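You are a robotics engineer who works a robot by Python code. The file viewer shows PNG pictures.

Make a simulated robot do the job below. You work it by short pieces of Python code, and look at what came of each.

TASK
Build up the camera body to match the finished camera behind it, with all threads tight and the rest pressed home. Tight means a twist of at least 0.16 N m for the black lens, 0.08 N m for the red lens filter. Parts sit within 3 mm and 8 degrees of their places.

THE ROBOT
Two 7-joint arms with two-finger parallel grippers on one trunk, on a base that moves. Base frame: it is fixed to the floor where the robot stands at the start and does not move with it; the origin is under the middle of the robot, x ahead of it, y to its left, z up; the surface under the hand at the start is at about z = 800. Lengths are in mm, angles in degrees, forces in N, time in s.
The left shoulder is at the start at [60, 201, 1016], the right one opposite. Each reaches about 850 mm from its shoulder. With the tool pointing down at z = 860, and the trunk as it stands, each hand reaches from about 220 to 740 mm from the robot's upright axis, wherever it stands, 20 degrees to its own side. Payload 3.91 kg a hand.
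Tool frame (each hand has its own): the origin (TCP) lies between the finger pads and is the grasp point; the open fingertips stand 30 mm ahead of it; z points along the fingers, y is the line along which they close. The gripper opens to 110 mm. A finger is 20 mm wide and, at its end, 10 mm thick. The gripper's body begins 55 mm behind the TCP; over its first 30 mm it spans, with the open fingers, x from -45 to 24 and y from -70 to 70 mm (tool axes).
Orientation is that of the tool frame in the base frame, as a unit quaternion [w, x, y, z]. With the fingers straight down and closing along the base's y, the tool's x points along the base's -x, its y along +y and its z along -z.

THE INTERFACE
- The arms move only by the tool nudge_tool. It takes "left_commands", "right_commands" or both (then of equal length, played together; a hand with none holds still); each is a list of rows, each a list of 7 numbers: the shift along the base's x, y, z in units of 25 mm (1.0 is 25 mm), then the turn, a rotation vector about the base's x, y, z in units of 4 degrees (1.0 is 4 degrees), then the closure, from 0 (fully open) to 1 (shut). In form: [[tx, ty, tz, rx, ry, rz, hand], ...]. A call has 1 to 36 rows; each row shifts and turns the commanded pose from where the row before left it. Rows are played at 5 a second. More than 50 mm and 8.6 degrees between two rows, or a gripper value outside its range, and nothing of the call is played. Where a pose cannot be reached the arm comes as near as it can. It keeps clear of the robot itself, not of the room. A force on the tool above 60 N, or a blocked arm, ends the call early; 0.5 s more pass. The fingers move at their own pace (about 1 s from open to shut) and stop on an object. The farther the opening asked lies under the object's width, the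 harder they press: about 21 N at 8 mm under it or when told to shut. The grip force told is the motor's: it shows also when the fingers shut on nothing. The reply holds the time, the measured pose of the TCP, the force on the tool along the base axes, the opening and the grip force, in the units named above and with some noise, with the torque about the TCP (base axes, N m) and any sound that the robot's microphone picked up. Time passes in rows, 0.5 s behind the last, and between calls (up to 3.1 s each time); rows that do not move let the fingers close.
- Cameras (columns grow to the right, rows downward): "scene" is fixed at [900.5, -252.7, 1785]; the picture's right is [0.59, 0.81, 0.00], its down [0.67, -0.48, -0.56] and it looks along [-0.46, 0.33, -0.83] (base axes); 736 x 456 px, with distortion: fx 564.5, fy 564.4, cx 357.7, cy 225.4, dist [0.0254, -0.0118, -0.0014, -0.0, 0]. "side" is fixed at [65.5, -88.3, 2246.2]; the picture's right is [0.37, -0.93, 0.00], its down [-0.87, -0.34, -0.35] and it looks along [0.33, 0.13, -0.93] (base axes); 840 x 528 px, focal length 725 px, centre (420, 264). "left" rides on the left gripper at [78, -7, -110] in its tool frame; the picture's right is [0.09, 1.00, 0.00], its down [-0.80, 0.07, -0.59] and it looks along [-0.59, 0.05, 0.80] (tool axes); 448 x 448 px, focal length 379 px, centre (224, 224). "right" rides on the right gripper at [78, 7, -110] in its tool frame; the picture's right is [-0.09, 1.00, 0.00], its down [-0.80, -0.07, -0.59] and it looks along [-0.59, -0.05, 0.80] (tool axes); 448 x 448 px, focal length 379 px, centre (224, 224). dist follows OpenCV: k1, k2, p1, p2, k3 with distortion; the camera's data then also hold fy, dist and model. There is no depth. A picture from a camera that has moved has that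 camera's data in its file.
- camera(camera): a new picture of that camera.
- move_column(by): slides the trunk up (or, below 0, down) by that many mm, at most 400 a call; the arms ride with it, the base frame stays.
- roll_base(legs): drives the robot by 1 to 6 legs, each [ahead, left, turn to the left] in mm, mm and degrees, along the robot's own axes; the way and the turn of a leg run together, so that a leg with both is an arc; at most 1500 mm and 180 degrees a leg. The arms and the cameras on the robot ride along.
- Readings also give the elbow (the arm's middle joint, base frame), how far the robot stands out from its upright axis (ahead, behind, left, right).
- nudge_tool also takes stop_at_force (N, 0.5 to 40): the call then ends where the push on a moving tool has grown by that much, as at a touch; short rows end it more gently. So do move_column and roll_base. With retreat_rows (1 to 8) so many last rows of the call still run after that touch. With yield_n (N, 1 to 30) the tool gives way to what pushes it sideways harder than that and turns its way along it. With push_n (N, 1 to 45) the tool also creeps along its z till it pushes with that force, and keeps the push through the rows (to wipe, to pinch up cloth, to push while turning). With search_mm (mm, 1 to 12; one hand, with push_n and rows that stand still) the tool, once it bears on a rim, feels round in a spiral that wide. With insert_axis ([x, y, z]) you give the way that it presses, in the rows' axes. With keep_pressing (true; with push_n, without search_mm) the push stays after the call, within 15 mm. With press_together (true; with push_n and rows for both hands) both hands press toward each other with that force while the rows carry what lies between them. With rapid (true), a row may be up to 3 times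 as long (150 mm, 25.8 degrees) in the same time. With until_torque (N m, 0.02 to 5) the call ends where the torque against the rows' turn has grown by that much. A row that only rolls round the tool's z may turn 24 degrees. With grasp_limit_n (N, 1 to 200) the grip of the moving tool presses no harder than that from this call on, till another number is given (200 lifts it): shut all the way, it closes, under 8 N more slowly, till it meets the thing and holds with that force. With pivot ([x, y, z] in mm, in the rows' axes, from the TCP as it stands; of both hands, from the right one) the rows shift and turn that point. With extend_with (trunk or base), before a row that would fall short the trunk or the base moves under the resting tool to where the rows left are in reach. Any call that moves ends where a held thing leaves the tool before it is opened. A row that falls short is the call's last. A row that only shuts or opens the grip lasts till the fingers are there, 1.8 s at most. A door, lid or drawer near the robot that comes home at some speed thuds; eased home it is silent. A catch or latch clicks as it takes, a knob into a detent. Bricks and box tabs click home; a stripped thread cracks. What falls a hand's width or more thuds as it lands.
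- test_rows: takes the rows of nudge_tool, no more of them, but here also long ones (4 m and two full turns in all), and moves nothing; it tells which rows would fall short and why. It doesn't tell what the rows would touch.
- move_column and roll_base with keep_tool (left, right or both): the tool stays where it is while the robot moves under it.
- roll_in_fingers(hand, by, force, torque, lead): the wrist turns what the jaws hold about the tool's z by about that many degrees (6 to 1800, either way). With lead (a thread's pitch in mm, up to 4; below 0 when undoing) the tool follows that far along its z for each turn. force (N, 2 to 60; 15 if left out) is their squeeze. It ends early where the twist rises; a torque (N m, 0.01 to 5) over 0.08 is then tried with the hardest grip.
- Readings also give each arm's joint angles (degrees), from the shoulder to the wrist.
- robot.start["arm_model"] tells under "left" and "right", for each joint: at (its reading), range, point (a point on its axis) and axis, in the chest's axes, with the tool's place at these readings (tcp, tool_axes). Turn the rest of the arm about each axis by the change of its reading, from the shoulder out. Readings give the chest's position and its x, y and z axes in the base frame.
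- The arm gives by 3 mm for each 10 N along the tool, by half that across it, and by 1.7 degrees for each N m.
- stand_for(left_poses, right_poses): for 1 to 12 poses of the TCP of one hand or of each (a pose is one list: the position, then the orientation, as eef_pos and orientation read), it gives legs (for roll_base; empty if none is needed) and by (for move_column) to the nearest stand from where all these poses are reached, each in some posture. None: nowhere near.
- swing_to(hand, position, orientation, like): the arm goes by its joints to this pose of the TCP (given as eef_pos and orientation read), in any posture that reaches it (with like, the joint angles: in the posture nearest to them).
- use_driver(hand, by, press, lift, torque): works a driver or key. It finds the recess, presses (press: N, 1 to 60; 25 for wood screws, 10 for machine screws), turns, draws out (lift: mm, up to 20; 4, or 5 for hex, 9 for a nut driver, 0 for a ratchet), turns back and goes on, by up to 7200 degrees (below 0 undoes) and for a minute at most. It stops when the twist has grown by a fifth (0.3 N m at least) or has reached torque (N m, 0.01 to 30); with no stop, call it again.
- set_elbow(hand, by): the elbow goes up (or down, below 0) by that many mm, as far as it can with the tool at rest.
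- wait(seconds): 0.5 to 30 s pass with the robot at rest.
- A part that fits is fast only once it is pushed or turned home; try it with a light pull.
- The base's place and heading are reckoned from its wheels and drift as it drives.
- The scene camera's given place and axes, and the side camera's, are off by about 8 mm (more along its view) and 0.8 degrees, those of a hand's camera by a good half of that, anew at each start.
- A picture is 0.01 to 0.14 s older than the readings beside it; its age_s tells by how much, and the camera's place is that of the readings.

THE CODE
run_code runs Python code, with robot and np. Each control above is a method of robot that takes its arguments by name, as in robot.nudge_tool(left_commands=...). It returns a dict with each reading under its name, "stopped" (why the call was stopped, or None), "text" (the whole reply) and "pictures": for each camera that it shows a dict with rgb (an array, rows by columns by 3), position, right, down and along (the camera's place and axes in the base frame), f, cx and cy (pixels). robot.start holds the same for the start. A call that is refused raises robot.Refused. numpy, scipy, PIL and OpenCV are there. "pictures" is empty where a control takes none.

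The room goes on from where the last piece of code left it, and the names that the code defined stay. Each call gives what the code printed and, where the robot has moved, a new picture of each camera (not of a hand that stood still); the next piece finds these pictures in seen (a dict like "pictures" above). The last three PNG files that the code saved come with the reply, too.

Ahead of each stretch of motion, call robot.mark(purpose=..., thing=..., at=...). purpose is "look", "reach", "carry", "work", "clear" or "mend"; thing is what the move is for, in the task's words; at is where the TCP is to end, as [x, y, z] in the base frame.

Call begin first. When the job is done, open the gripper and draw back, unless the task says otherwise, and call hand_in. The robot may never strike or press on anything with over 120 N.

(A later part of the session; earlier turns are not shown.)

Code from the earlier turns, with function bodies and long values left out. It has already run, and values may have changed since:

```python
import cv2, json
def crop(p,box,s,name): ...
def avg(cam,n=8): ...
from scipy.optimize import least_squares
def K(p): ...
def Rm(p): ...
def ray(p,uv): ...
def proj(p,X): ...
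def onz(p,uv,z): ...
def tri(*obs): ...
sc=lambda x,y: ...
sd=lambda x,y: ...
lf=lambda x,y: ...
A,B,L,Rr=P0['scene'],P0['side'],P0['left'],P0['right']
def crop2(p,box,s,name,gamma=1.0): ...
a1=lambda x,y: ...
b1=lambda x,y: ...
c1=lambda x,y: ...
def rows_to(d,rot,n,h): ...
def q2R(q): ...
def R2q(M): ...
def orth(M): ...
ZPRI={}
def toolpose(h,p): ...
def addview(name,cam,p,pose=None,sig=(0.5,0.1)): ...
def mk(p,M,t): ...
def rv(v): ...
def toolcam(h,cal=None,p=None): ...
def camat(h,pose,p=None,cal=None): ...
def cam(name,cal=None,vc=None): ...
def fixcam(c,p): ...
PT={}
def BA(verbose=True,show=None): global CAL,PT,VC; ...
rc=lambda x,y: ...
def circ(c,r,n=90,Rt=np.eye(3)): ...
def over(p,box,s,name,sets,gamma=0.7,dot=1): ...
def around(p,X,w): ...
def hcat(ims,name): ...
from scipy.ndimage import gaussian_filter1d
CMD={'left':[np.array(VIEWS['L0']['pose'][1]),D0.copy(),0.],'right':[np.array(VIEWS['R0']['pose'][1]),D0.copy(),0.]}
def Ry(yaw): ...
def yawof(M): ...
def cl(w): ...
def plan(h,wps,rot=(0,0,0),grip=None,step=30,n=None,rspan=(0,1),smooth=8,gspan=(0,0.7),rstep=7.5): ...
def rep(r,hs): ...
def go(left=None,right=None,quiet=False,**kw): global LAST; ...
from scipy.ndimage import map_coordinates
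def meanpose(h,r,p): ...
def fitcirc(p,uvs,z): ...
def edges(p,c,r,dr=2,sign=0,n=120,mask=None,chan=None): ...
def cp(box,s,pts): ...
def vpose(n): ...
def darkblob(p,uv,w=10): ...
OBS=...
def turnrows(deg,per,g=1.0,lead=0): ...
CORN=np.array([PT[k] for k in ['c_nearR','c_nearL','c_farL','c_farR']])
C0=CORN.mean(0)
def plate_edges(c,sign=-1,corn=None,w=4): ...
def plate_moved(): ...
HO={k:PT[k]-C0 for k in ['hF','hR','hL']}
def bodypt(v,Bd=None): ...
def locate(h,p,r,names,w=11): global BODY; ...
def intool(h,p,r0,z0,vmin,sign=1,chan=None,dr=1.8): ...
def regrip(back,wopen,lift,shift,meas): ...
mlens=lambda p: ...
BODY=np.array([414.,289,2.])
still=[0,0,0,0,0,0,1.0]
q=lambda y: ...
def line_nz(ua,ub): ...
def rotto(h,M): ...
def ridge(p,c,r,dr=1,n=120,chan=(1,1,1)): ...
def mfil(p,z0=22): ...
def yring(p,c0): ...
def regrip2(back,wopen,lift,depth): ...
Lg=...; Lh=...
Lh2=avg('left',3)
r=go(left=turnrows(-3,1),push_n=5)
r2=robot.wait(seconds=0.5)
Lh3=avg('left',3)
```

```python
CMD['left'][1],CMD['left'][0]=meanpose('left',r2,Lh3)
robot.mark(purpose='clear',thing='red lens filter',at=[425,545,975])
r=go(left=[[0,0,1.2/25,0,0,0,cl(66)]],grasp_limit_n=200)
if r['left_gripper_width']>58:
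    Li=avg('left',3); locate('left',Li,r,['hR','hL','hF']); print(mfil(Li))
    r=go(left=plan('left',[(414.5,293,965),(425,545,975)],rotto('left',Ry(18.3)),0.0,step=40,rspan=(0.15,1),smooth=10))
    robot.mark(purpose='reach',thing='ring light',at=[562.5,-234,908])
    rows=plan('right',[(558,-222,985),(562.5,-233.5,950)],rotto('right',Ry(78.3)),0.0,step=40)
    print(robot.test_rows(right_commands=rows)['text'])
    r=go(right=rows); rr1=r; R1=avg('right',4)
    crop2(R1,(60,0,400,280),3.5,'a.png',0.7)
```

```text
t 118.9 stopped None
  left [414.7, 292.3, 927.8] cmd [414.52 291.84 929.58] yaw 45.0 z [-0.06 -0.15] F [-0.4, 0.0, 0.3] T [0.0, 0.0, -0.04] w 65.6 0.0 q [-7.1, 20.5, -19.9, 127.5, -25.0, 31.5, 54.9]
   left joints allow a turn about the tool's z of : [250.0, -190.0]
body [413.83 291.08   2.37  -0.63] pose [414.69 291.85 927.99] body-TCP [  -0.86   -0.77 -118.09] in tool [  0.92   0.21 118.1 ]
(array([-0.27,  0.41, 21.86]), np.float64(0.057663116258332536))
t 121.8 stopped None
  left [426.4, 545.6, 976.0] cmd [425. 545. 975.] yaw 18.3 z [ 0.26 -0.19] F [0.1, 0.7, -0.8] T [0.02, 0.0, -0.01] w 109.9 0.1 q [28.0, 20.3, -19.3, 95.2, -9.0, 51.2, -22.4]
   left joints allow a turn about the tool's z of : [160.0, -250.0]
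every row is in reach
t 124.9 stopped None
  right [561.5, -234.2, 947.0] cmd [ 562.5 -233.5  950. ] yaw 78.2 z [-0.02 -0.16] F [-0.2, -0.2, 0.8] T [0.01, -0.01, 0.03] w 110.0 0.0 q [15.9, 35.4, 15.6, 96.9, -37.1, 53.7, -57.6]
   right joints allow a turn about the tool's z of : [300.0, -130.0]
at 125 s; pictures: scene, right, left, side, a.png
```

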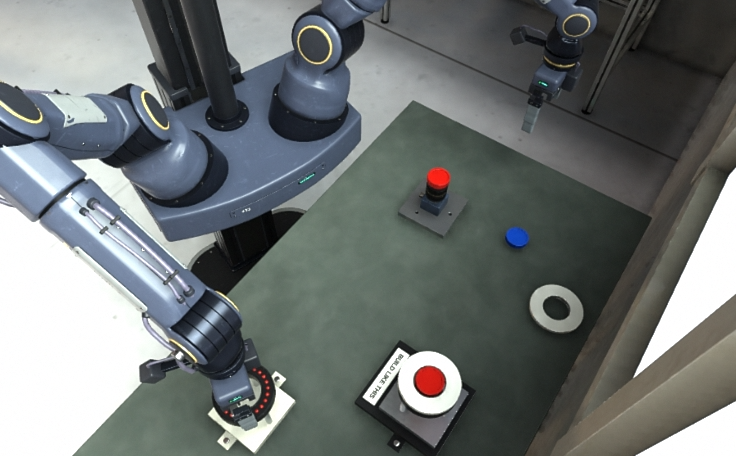

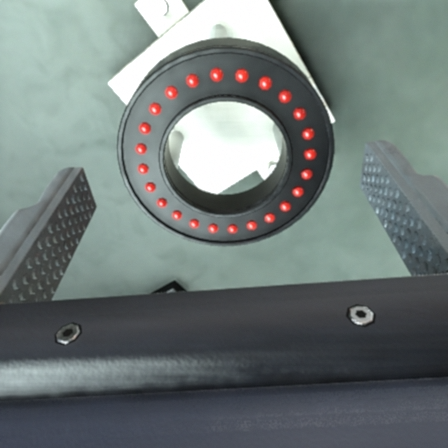

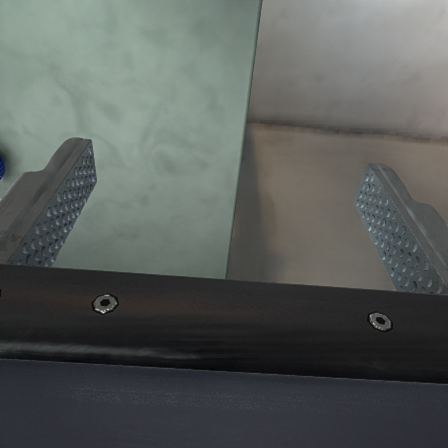

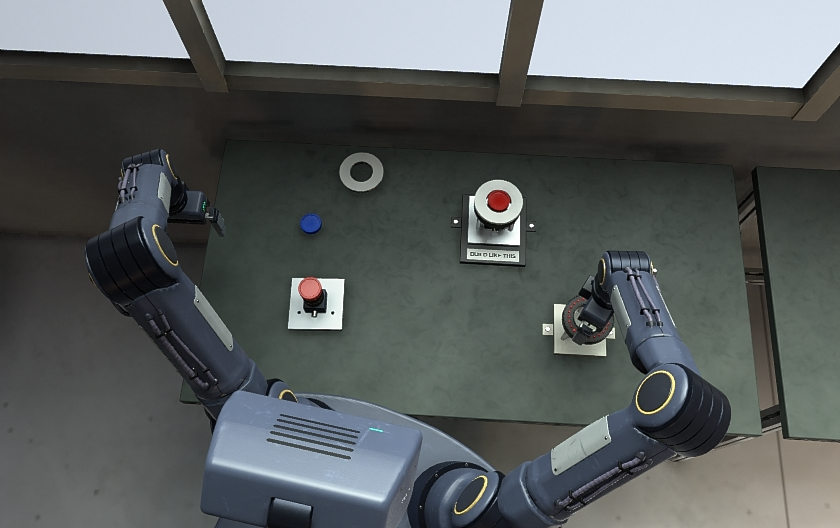

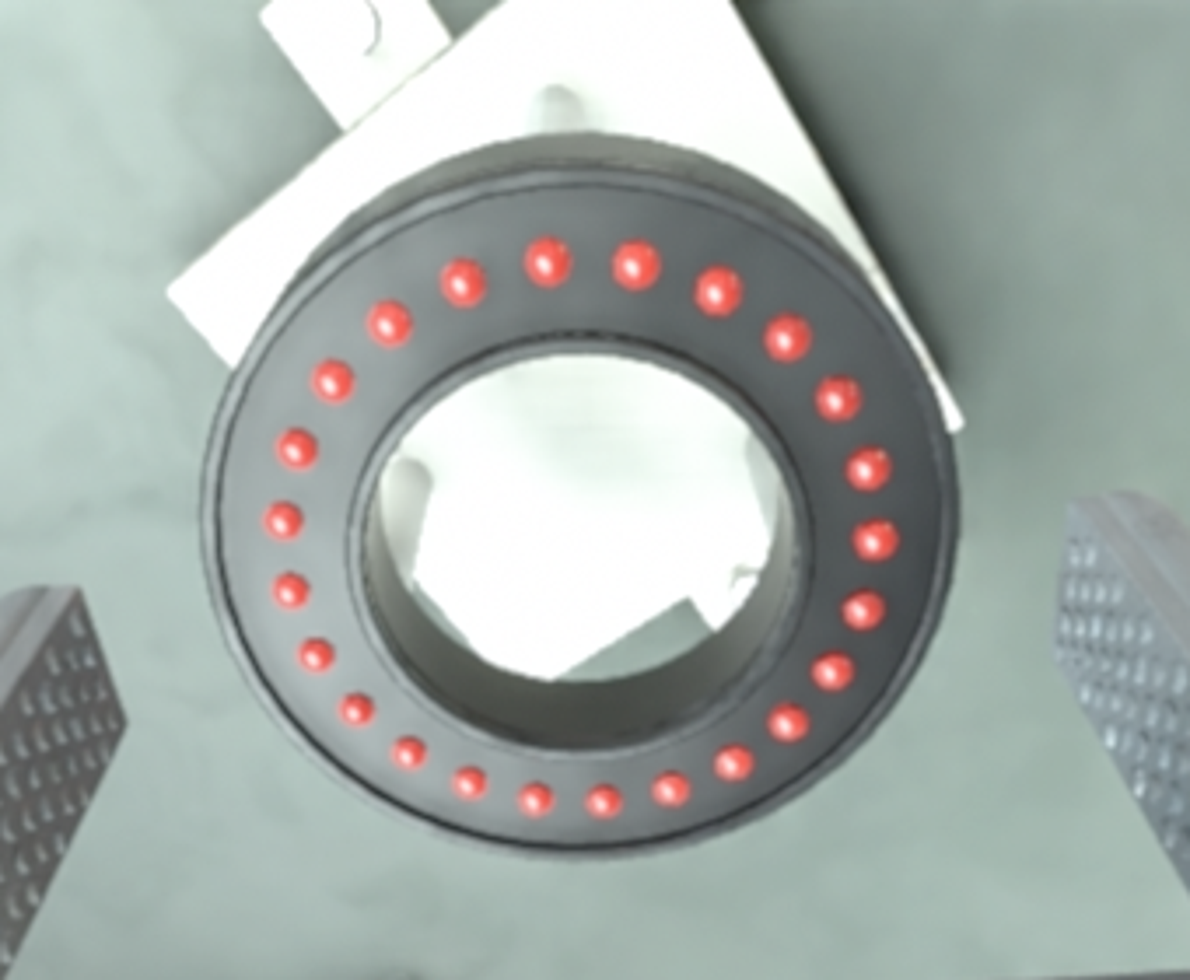

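```python
from scipy import ndimage as ndi
def leds(p,thr=0.5,amin=20,amax=500):
    a=p['rgb'].astype(float); red=a[...,0]-(a[...,1]+a[...,2])/2
    lab,n=ndi.label(ndi.binary_fill_holes(red>30)); out=[]
    for i in range(1,n+1):
        m=lab==i
        if not amin<m.sum()<amax: continue
        m2=ndi.binary_dilation(m,iterations=2); rim=ndi.binary_dilation(m2,iterations=1)&~m2
        if m2[:,0].any() or m2[0].any(): continue
        bg=np.median(a[...,0][rim]); top=np.percentile(a[...,0][m],35)
        w=np.clip((a[...,0]-bg)/(top-bg+1e-6),0,1)*m2; y,x=ndi.center_of_mass(w); out.append((x+.5,y+.5))
    return np.array(out)
def ledpts(v,r): # x,y,z,phi,tiltx,tilty
    a=np.radians(v[3]+15*np.arange(24)); X=np.c_[r*np.cos(a),r*np.sin(a),0*a]
    if len(v)>4: X=X@rv([v[4],v[5],0]).T
    return X+v[:3]
addview('R1','right',R1,meanpose('right',rr1,R1),sig=(1.2,0.15))
c=cam('R1'); U1=leds(R1); print(len(U1))
cc,rl,er=fitcirc(c,U1,893.5); X=onz(c,U1,893.5)-cc; ang=np.degrees(np.arctan2(X[:,1],X[:,0])); print(cc,rl,er,((ang-18.3+7.5)%15-7.5).round(1))
idx=np.round((ang-18.3)/15).astype(int)%24
e=edges(c,cc,48.5,1.5,1,mask=lambda u,a:u[1]>130); print('outer',fitcirc(c,e,893))
# LEDs in the start picture of the scene camera
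a=A['rgb'].astype(float)[...,0]; ua=[]
for u in proj(cam('A'),ledpts(np.r_[PT['ring'],18.3],rl)):
    for it in range(5):
        yy,xx=np.mgrid[int(u[1])-4:int(u[1])+5,int(u[0])-4:int(u[0])+5]; w=np.clip(a[yy,xx]-70,0,None)*np.exp(-((xx+.5-u[0])**2+(yy+.5-u[1])**2)/2/1.6**2); u=np.array([(w*(xx+.5)).sum(),(w*(yy+.5)).sum()])/w.sum()
    ua.append(u)
ua=np.array(ua); print(fitcirc(cam('A'),ua,893.5))
for i,u in zip(idx,U1):
    if i%3==0: OBS+=[('R1','led%02d'%i,u,0.4),('A','led%02d'%i,ua[i],0.3)]; ZPRI['led%02d'%i]='led'
OBS.append(('R1','ring',proj(c,cc)[0],0.3))
OBS.append(('R1','r_nearL',cp((60,0),3.5,(964,425)),0.6))
OBS+=[('R1','r_farR',cp((60,0),3.5,(166,292)),0.6),('A','r_farR',np.array(b1(450,793)),0.6)]
BA(show=['ring','led','r_'])
print(vpose('R1')[1])
```

```text
24
[ 562.65 -228.5   893.5 ] 39.43416932554374 0.07654153407935027 [-0.3 -0.3 -0.2 -0.2 -0.  -0.2 -0.1  0.   0.2 -0.   0.3  0.2  0.5 -0.   0.4  0.   0.3  0.1  0.2  0.   0.1  0.  -0.1 -0.1]
outer (array([ 563.13, -227.67,  893.  ]), np.float64(48.24478241608395), np.float64(0.08332746048878903))
(array([ 561.95, -233.39,  893.5 ]), np.float64(38.83080810650429), np.float64(0.05752445411046381))
cost 34.73911896089235 n 345 ex [-0.25  1.07 -0.18]
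scene [-1.47  8.89 -3.55  0.31  0.46  0.06] [3.67 2.83 2.77 0.17 0.18 0.14]
side [ 1.45  8.04 -2.51 -0.15  0.12  0.04] [4.67 5.05 3.15 0.18 0.2  0.1 ]
left [-0.63 -1.25  0.21  0.34  0.32  0.27] [0.78 0.51 0.88 0.2  0.16 0.1 ]
right [-2.93  0.1   3.09 -0.47  0.21 -0.3 ] [0.62 0.51 0.87 0.16 0.15 0.11]
L0 [ 0.04  0.08  0.24 -0.   -0.03  0.03]
R0 [ 0.04 -0.02 -0.16 -0.01  0.   -0.01]
L1 [ 0.42 -0.19  0.   -0.01 -0.02 -0.  ]
L2 [-0.42  0.52  0.27  0.    0.   -0.  ]
L4 [-0.31  0.44  0.07  0.04  0.01  0.02]
Rv [ 0.32 -1.01 -0.48 -0.13  0.04  0.06]
Lv [-0.31 -0.72 -0.49 -0.07  0.04 -0.02]
R1 [-0.35 -1.56 -0.47 -0.04  0.05 -0.01]
led00 [ 598.66 -219.11  895.82] [0.98 1.08 1.41]
led03 [ 579.2  -196.88  895.8 ] [0.93 1.06 1.41]
led06 [ 549.62 -194.76  895.8 ] [0.89 1.05 1.41]
led09 [ 527.2  -214.05  895.81] [0.89 1.06 1.41]
led12 [ 525.07 -243.63  895.78] [0.93 1.08 1.41]
led15 [ 544.34 -265.98  895.79] [0.96 1.11 1.41]
led18 [ 573.97 -268.06  895.79] [0.98 1.12 1.41]
led21 [ 596.38 -248.62  895.81] [1.   1.11 1.41]
r_farR [ 628.26 -264.34  810.72] [1.19 1.28 2.23]
r_legF [ 599.98 -219.47  812.89] [1.13 1.16 2.11]
r_legL [ 531.93 -205.12  813.15] [1.08 1.11 2.04]
r_nearL [ 495.85 -198.48  812.68] [0.91 1.04 1.42]
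r_nearR [ 528.52 -297.32  813.9 ] [1.19 1.26 2.12]
r_tabL [ 541.6  -170.73  804.43] [0.99 1.03 1.52]
ring [ 561.85 -231.5   895.83] [0.94 1.1  1.55]
large: []
[ 561.32 -235.18  946.43]
at 125 s; pictures: none, as the robot has not moved
```

```python
CMD['right'][1],CMD['right'][0]=vpose('R1')
r=go(right=plan('right',[(561.85,-231.6,930),(561.85,-231.6,906)],step=12,smooth=4)); rr2=r; R2=avg('right',4)
U2=leds(R2); print(len(U2))
def ringpose(p,r0=38.7,z0=10,tilt=True,phi0=0):
    c=toolcam('right',p=p); U=leds(p); X=onz(c,U,z0); cc,rl,er=fitcirc(c,U,z0); ok=np.abs(np.hypot(*(X-cc)[:,:2].T)-rl)<1.2; U=U[ok]; X=X[ok]-cc
    idx=np.round((np.degrees(np.arctan2(X[:,1],X[:,0]))-phi0)/15).astype(int)%24
    f=least_squares(lambda v:(proj(c,ledpts(v,r0)[idx])-U).ravel(),np.r_[cc,phi0,[0,0] if tilt else []],loss='soft_l1',f_scale=0.3)
    return f.x,len(U),f.fun.std()
for p,z in ((R1,51),(R2,10)): print(ringpose(p,z0=z),ringpose(p,z0=z,tilt=False))
print(toolpose('right',R2)[1])
crop2(R2,(40,20,420,300),3,'a.png',0.8)
```

```text
t 127.1 stopped None
  right [562.3, -228.8, 909.6] cmd [ 561.85 -231.6   906.  ] yaw 78.1 z [-0.11 -0.23] F [0.0, -0.2, -0.3] T [0.01, 0.0, -0.02] w 110.0 0.0 q [15.5, 39.8, 13.4, 97.8, -39.8, 48.6, -55.0]
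   right joints allow a turn about the tool's z of : [300.0, -130.0]
24
(array([-3.96,  0.34, 50.65, -0.05,  0.62, -0.08]), 24, np.float64(0.12058546095389736)) (array([-3.93,  0.31, 50.6 , -0.16]), 24, np.float64(0.20143289693498687))
(array([ 0.49, -0.39, 12.67, -0.22,  0.31, -0.31]), 24, np.float64(0.21717869323070346)) (array([ 0.57, -0.4 , 12.53, -0.28]), 24, np.float64(0.2822878376210358))
[ 562.2  -229.89  910.09]
at 127 s; pictures: scene, right, side, a.png
```

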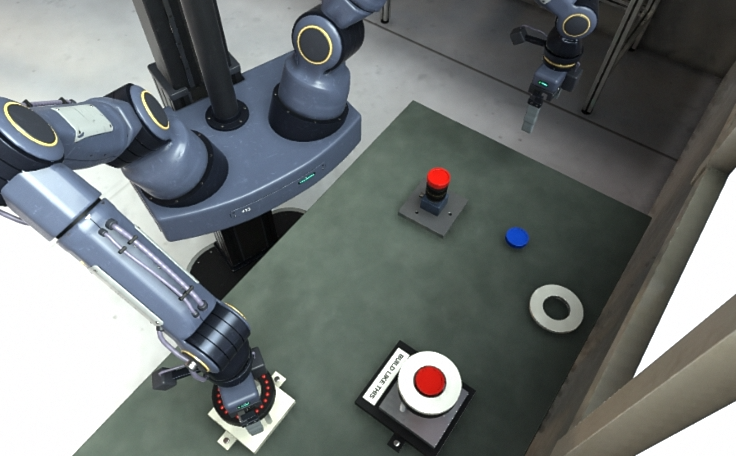

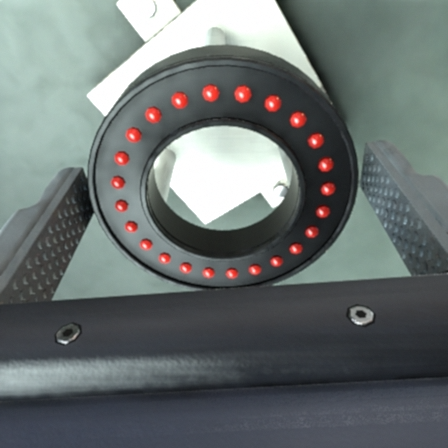

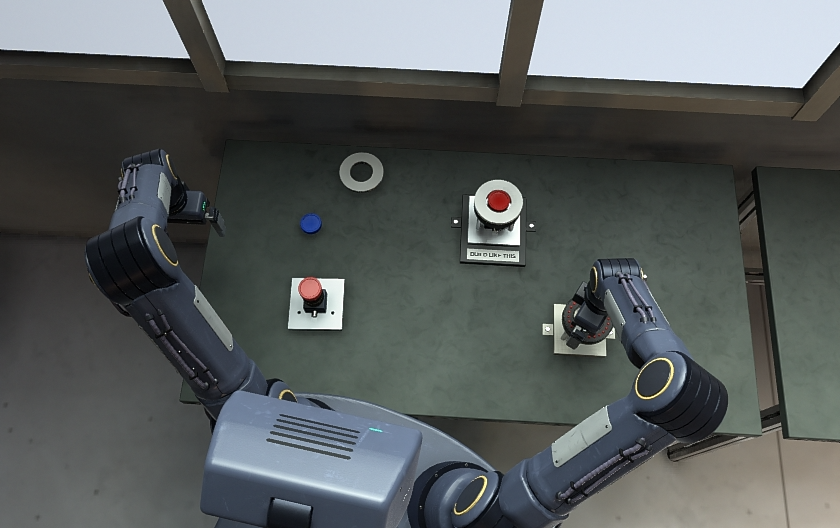

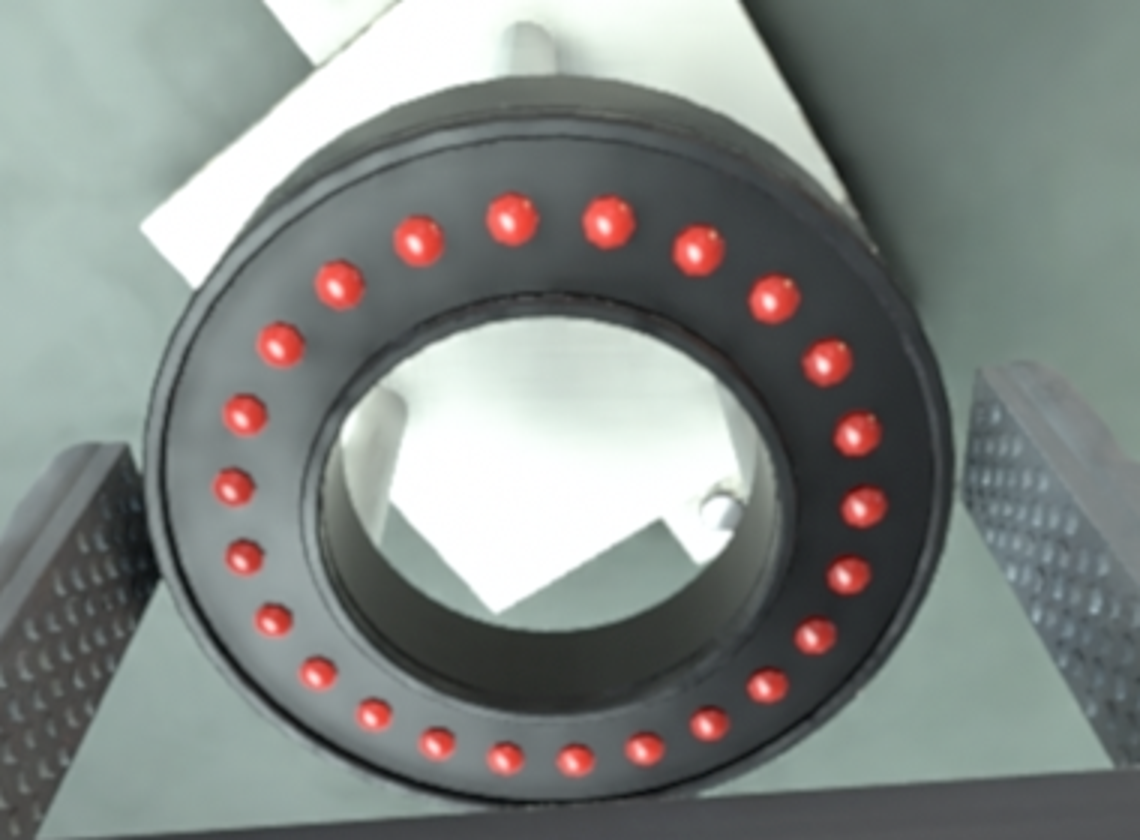

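```python
CMD['right'][1],CMD['right'][0]=meanpose('right',rr2,R2)
r=go(right=[still]); R3=avg('right',3); rr3=r; print(ringpose(R3,z0=12.6))
if 88<r['right_gripper_width']<98:
    robot.mark(purpose='carry',thing='ring light',at=[414,291,908])
    r=go(right=plan('right',[CMD['right'][0]+[0,0,22]],step=5),stop_at_force=14); R4=avg('right',3); rr4=r; print(ringpose(R4,z0=12.6))
    A5=fixcam('scene',avg('scene',3)); crop2(A5,(190,340,320,456),7,'a.png',0.8)
    hcat([crop2(p,(185,10,250,70),10,'b.png',1.5) for p in (R3,R4)],'b.png')
```

```text
t 128.2 stopped None
  right [562.0, -229.3, 910.2] cmd [ 562.25 -229.34  909.85] yaw 78.1 z [-0.11 -0.23] F [0.9, -1.0, 0.8] T [0.02, -0.01, -0.02] w 96.6 21.1 q [15.5, 39.7, 13.4, 97.8, -39.7, 48.7, -55.1]
   left_mean force : [0.03, -0.01, -0.04]
   right_mean force : [0.78, -0.21, 1.05]
   right joints allow a turn about the tool's z of : [300.0, -130.0]
(array([ 0.19, -0.23, 13.51, -0.28,  0.49, -0.4 ]), 24, np.float64(0.31552915342533794))
t 129.7 stopped None
  right [563.9, -230.8, 933.6] cmd [ 562.25 -229.34  931.85] yaw 78.1 z [-0.11 -0.23] F [-0.2, -0.1, -2.2] T [0.0, 0.03, 0.01] w 96.6 20.1 q [15.3, 37.2, 14.5, 97.3, -38.1, 51.6, -56.4]
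   right joints allow a turn about the tool's z of : [300.0, -130.0]
(array([ 0.2 , -0.23, 13.48, -0.27,  0.49, -0.32]), 24, np.float64(0.31782327997393917))
at 130 s; pictures: scene, right, side, a.png, b.png
```

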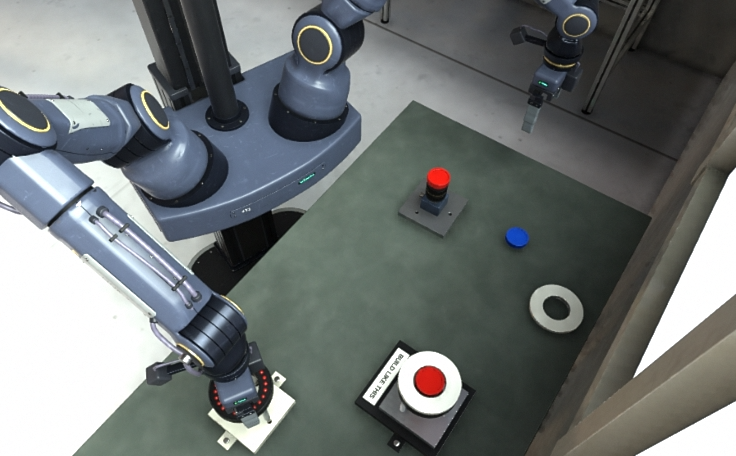

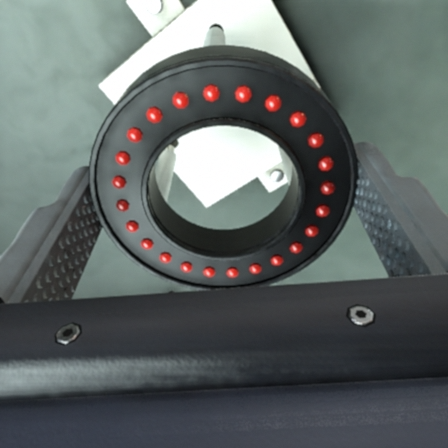

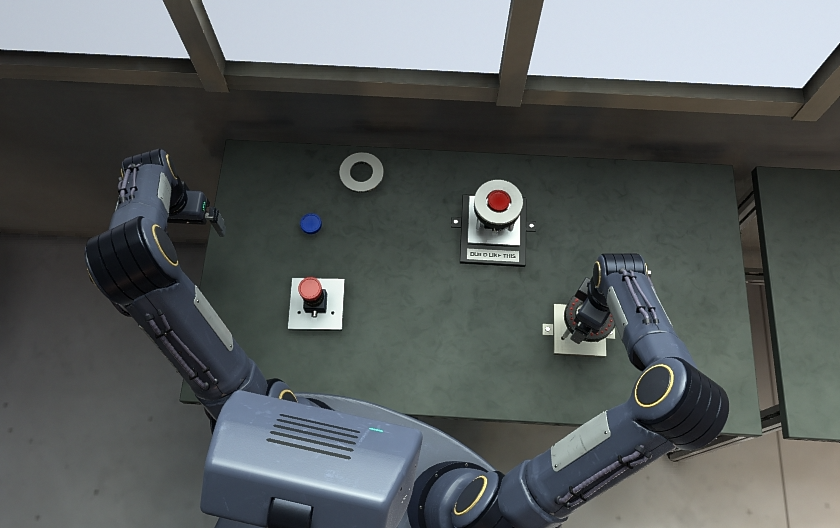

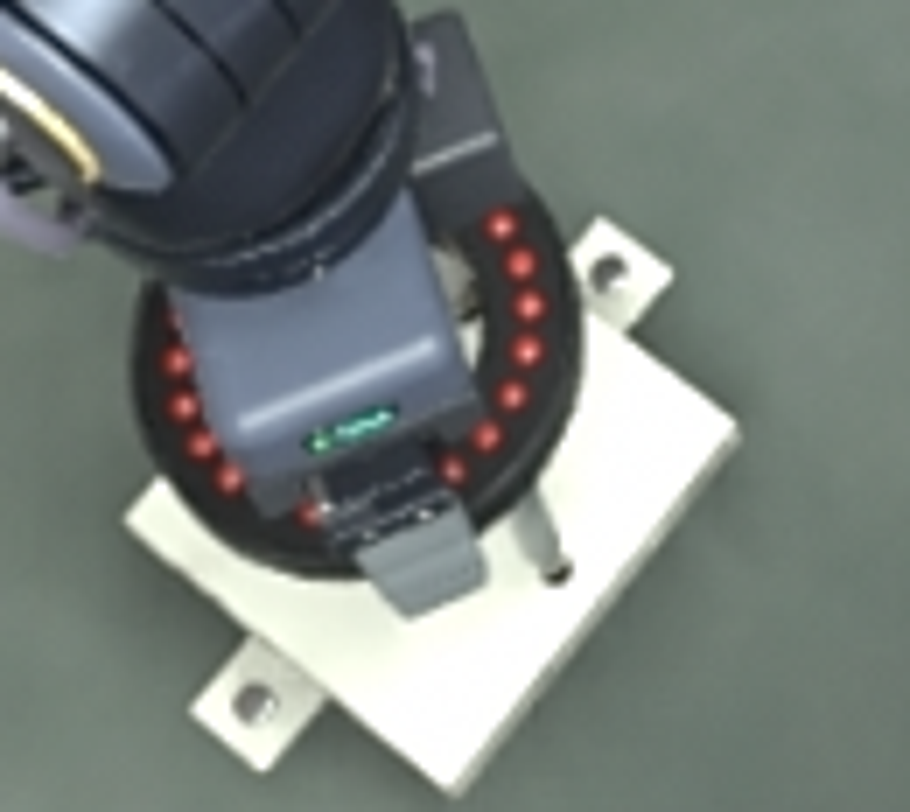

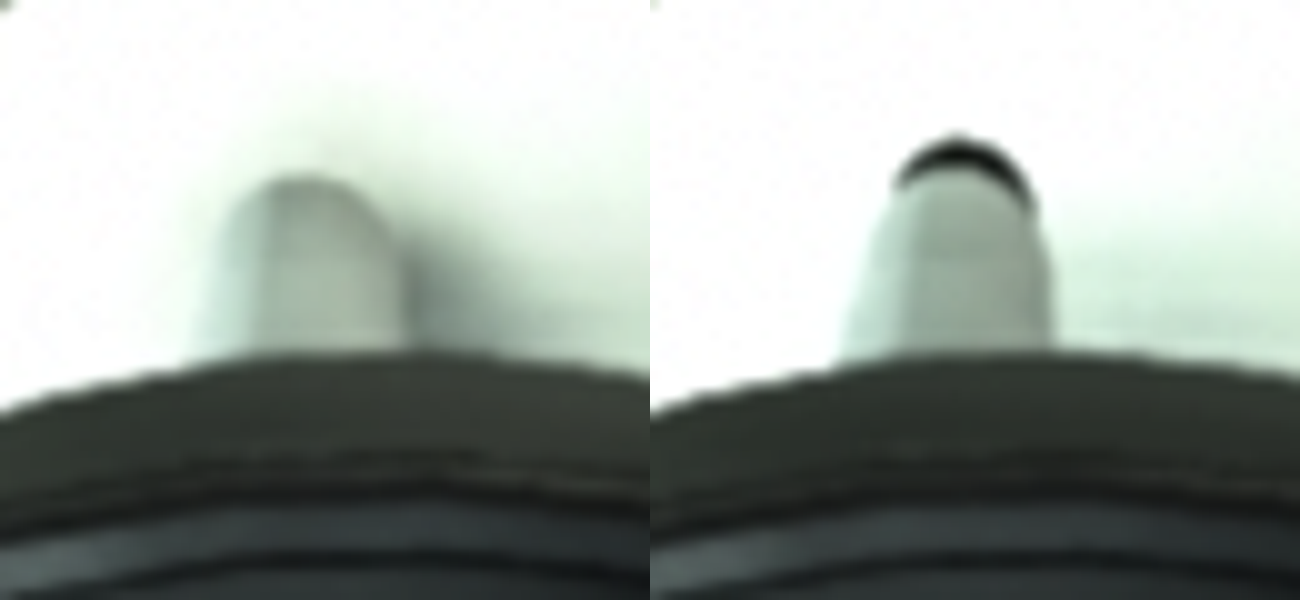

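```python
Rt3,_=meanpose('right',rr3,R3); dn=Rt3.T@np.array([0,0,-1.]); print(dn)
RING=np.array([0.2,-0.23,13.5]); PHI=-0.27
def legs(depth): a=np.radians(PHI+np.array([0,120,240])); return RING+dn*depth+np.c_[40.1*np.cos(a),40.1*np.sin(a),0*a]
c=toolcam('right',p=R3)
over(c,(130,10,320,190),6,'b.png',[np.vstack([circ(x,5,30) for x in legs(83)]),np.vstack([circ(x,5,30) for x in legs(55)])],1.5,1.5)
CMD['right'][0]=meanpose('right',rr4,R4)[1]
rows=plan('right',[(556,-215,985),(520,-60,1040),(414,291,1040)],(0,0,2.4),step=42,smooth=14)
print(len(rows),robot.test_rows(right_commands=rows+[[0,0,-130/25,0,0,0,1]])['text'])
r=go(right=rows); rr5=r; R5=avg('right',4); print(ringpose(R5,z0=13.5))
crop2(R5,(80,0,370,290),4,'a.png',0.8)
```

```text
[-0. -0.  1.]
16 every row is in reach
t 133.7 stopped None
  right [413.9, 295.0, 1037.7] cmd [ 414.  291. 1040.] yaw 80.9 z [-0.07  0.09] F [0.3, 0.2, -2.8] T [-0.01, -0.02, 0.0] w 96.6 20.9 q [-48.6, 66.5, 25.8, 59.4, -32.9, 78.8, -4.6]
   right joints allow a turn about the tool's z of : [210.0, -180.0]
(array([ 0.2 , -0.27, 13.61, -0.33,  0.22, -0.38]), 24, np.float64(0.21779765452570635))
at 134 s; pictures: scene, right, side, b.png, a.png
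```

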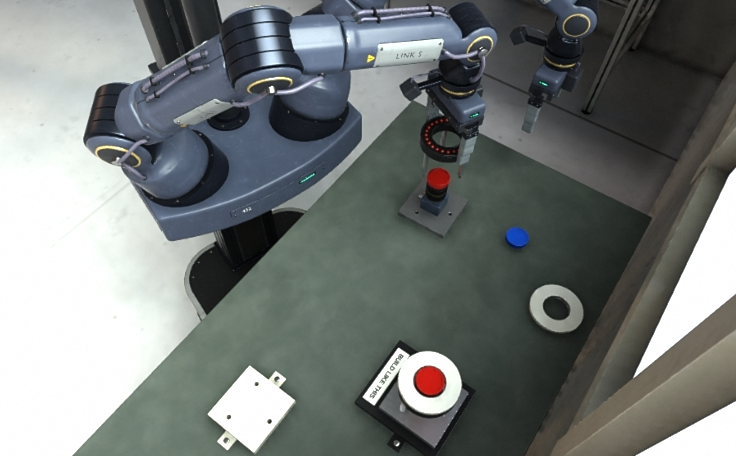

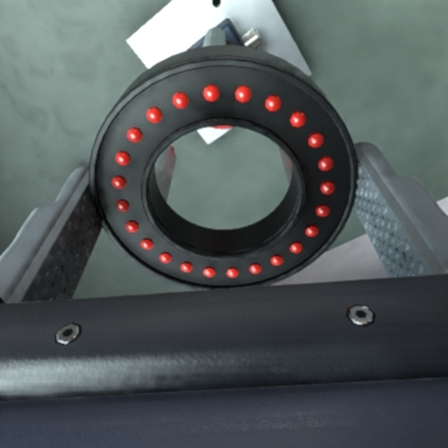

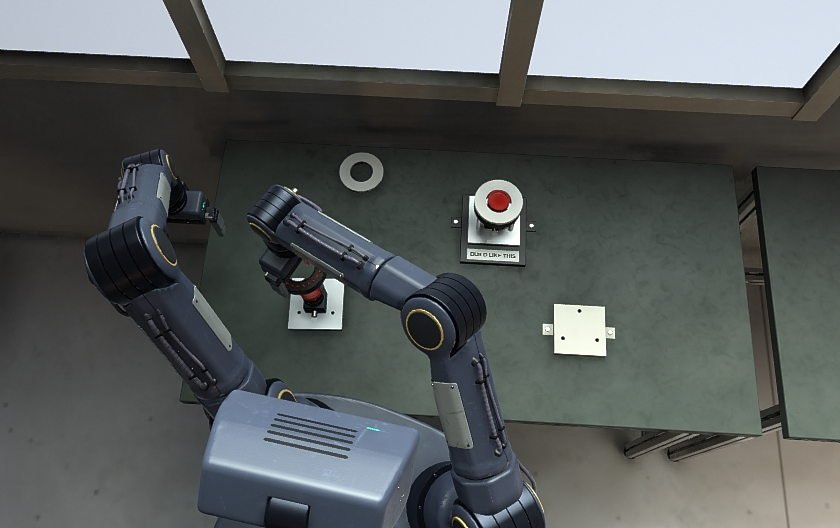

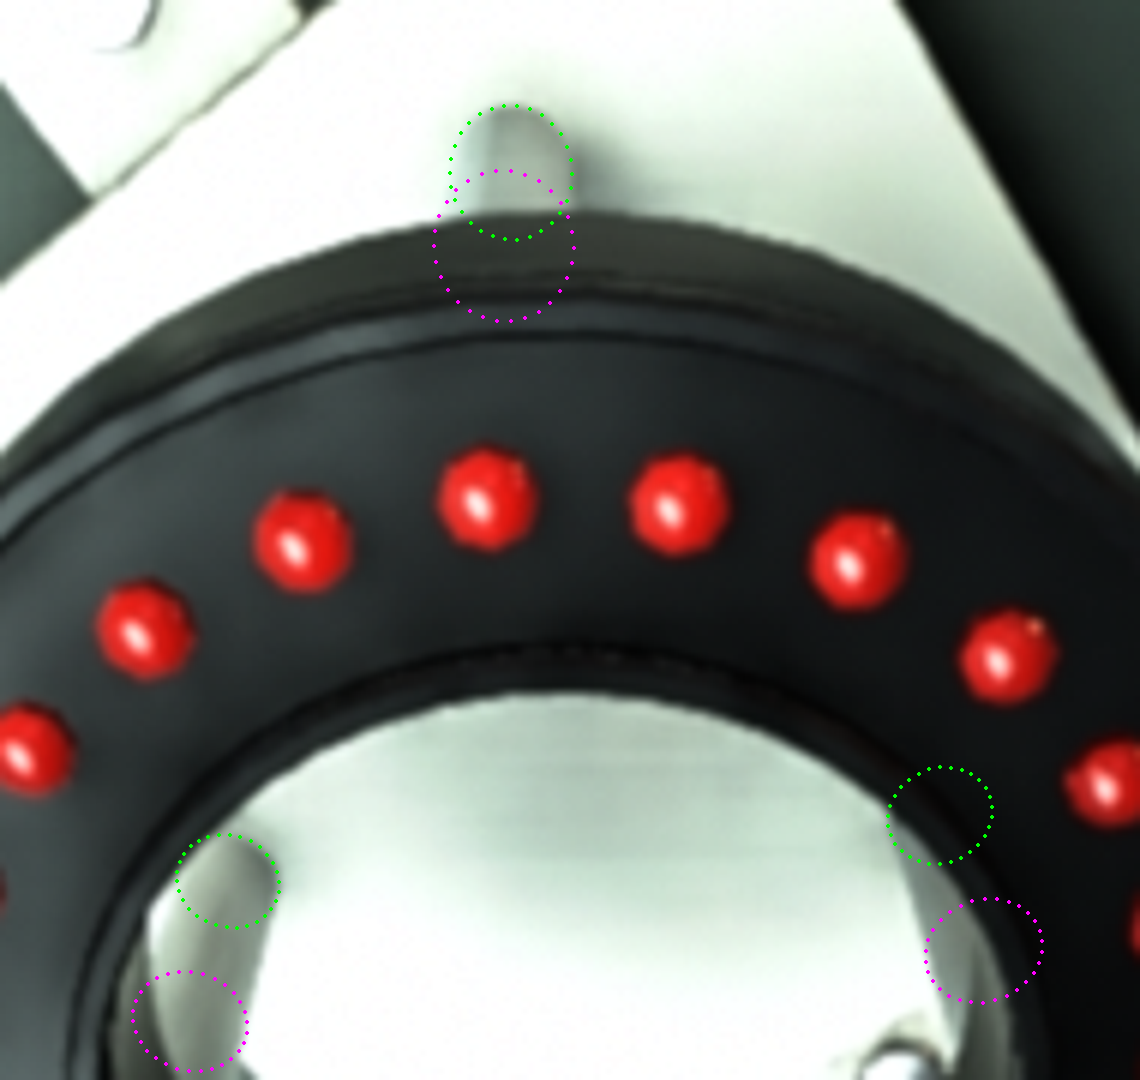

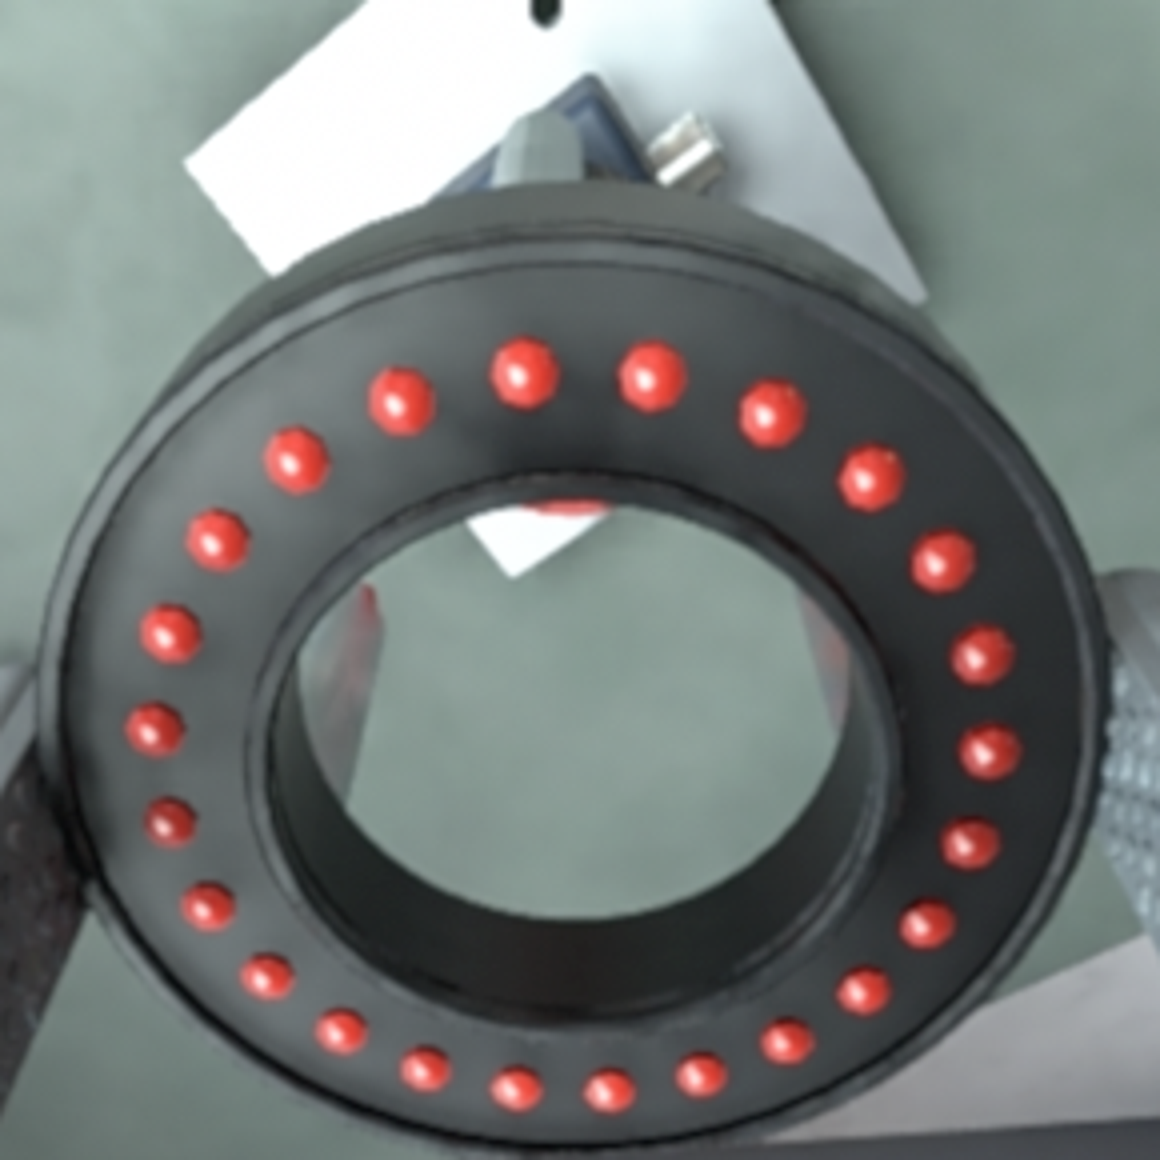

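```python
CO=CORN-C0; CO[:,2]=0
def ringmask():
    c=toolcam('right'); m=np.zeros((448,448),np.uint8)
    o=np.vstack([proj(c,circ(RING+[0,0,z],50.5)) for z in (0,20)]); cv2.fillConvexPoly(m,cv2.convexHull(o.astype(np.int32)),1)
    hs=[]
    for z in (0,20):
        h=np.zeros_like(m); cv2.fillConvexPoly(h,proj(c,circ(RING+[0,0,z],27)).astype(np.int32),1); hs.append(h)
    m[(hs[0]&hs[1])>0]=0
    for k in range(3):
        o=np.vstack([proj(c,circ(legs(z)[k],6.5)) for z in (18,92)]); cv2.fillConvexPoly(m,cv2.convexHull(o.astype(np.int32)),1)
    return m
def platefit(p,r,Bd,w0=6,save='a.png'):
    pose=meanpose('right',r,p); c=camat('right',pose,p); g=p['rgb'].astype(float).mean(2); x=np.r_[Bd,0]
    m=ringmask(); o=np.vstack([proj(c,circ(bodypt([0,0,z],Bd),26)) for z in (30,98)]); cv2.fillConvexPoly(m,cv2.convexHull(o.astype(np.int32)),1); m=cv2.dilate(m,np.ones((5,5),np.uint8))
    for w in (w0,2.5,2.5):
        cn=bodypt(CO,x[:3])+[0,0,x[3]]; E=[]
        for i in range(4):
            a,b=cn[i],cn[(i+1)%4]; nrm=(a+b)/2-cn.mean(0); nrm/=np.linalg.norm(nrm)
            for t in np.linspace(0.03,0.97,60):
                s=np.linspace(-w,w,81); uv=proj(c,a+(b-a)*t+s[:,None]*nrm)
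                if uv.min()<1 or uv.max()>446 or m[uv[20:61,1].astype(int),uv[20:61,0].astype(int)].any(): continue
                v=map_coordinates(g,[uv[:,1]-.5,uv[:,0]-.5],order=1); d=-gaussian_filter1d(v,0.7/(np.linalg.norm(uv[-1]-uv[0])/80),order=1,mode='nearest')
                if v[3]-v[-3]>20: E.append((i,*uv[np.argmax(d)]))
        E=np.array(E); I=E[:,0].astype(int)
        def f(x):
            cn=bodypt(CO,x[:3]); X=onz(c,E[:,1:],C0[2]+x[3]); d=(np.roll(cn,-1,0)-cn)[:,:2]; d/=np.linalg.norm(d,axis=1)[:,None]; q=X[:,:2]-cn[I,:2]
            return np.r_[(q[:,0]*d[I,1]-q[:,1]*d[I,0]),x[3]/1.0]
        s=least_squares(f,x,loss='soft_l1',f_scale=0.2); x=s.x
    ringc=pose[1]+pose[0]@(RING+dn*88); lg=pose[1]+legs(88)@pose[0].T
    ang=np.degrees(np.arctan2(*(lg[0]-ringc)[1::-1])); hang=np.degrees(np.arctan2(HO['hR'][1],HO['hR'][0]))-0.07+x[2]
    print('plate',x,np.bincount(I,minlength=4),'rms',s.fun.std().round(2),'TCP',pose[1],'legs centre',ringc,'shift',x[:2]-ringc[:2],'turn',round(hang-ang,2),'tilt',np.degrees((pose[0]@dn)[:2]),'LED above plate',(pose[1]+pose[0]@RING)[2]-C0[2]-x[3])
    over(c,(80,0,370,260),4,save,[onz(c,E[:,1:],C0[2]),np.vstack([circ(bodypt(HO[k],x[:3])+[0,0,x[3]],3.5,20) for k in HO]),bodypt(CO,x[:3])+[0,0,x[3]]],0.9,1.5)
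    return x,x[:2]-ringc[:2],hang-ang,pose
x,sh,tu,pose=platefit(R5,rr5,BODY)
```

```text
plate [415.67 292.78   2.75   0.87] [30  8 16 24] rms 0.16 TCP [ 414.88  295.5  1037.86] legs centre [414.96 295.72 936.36] shift [ 0.71 -2.94] turn -0.13 tilt [-0.06  0.28] LED above plate 212.95102779354616
at 134 s; pictures: a.png
```

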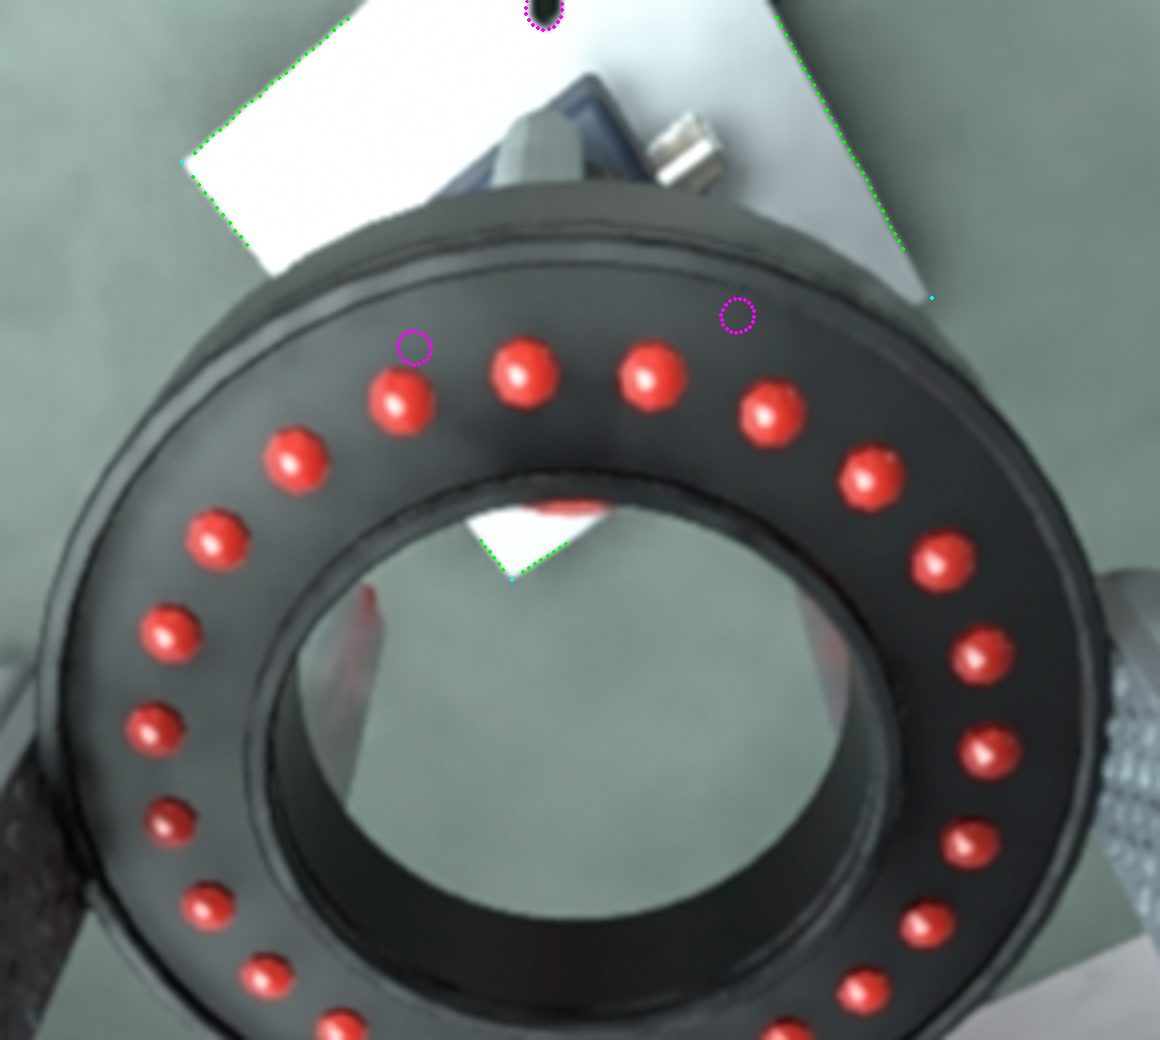

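```python
CMD['right'][1],CMD['right'][0]=pose
p0=CMD['right'][0].copy()
r=go(right=plan('right',[p0+[sh[0],sh[1],-20],p0+[sh[0],sh[1],-92]],(-0.15,0,tu),step=22,smooth=4)); R6=avg('right',3)
x,sh,tu,pose=platefit(R6,r,x[:3])
if np.linalg.norm(sh)<4:
    CMD['right'][1],CMD['right'][0]=pose; p0=CMD['right'][0].copy(); h=(pose[1]+pose[0]@RING)[2]-C0[2]-x[3]
    r=go(right=plan('right',[p0+[sh[0],sh[1],-4],p0+[sh[0],sh[1],99-h]],(0,0,tu*0.7),step=5,smooth=1),stop_at_force=5); R7=avg('right',3)
    x,sh,tu,pose=platefit(R7,r,x[:3]); print(ringpose(R7,z0=13.5))
    hcat([crop2(p,(185,10,250,70),10,'b.png',1.2) for p in (R4,R7)],'b.png')
    crop2(avg('scene',3),(395,150,485,240),10,'c.png',0.6)
```

```text
t 135.3 stopped None
  right [413.6, 285.2, 946.5] cmd [415.59 292.56 945.86] yaw 80.9 z [-0.07  0.09] F [-0.3, 0.1, -2.8] T [0.01, -0.02, 0.02] w 96.6 21.6 q [-46.3, 71.5, 22.7, 67.4, -35.4, 66.2, -2.4]
   right joints allow a turn about the tool's z of : [220.0, -180.0]
plate [414.69 291.89   2.79   0.97] [21  0  4 41] rms 0.14 TCP [414.42 286.02 946.19] legs centre [414.5  286.21 844.69] shift [0.19 5.69] turn -0.11 tilt [-0.06  0.26] LED above plate 121.18423037015023
at 135 s; pictures: scene, right, side, a.png
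```

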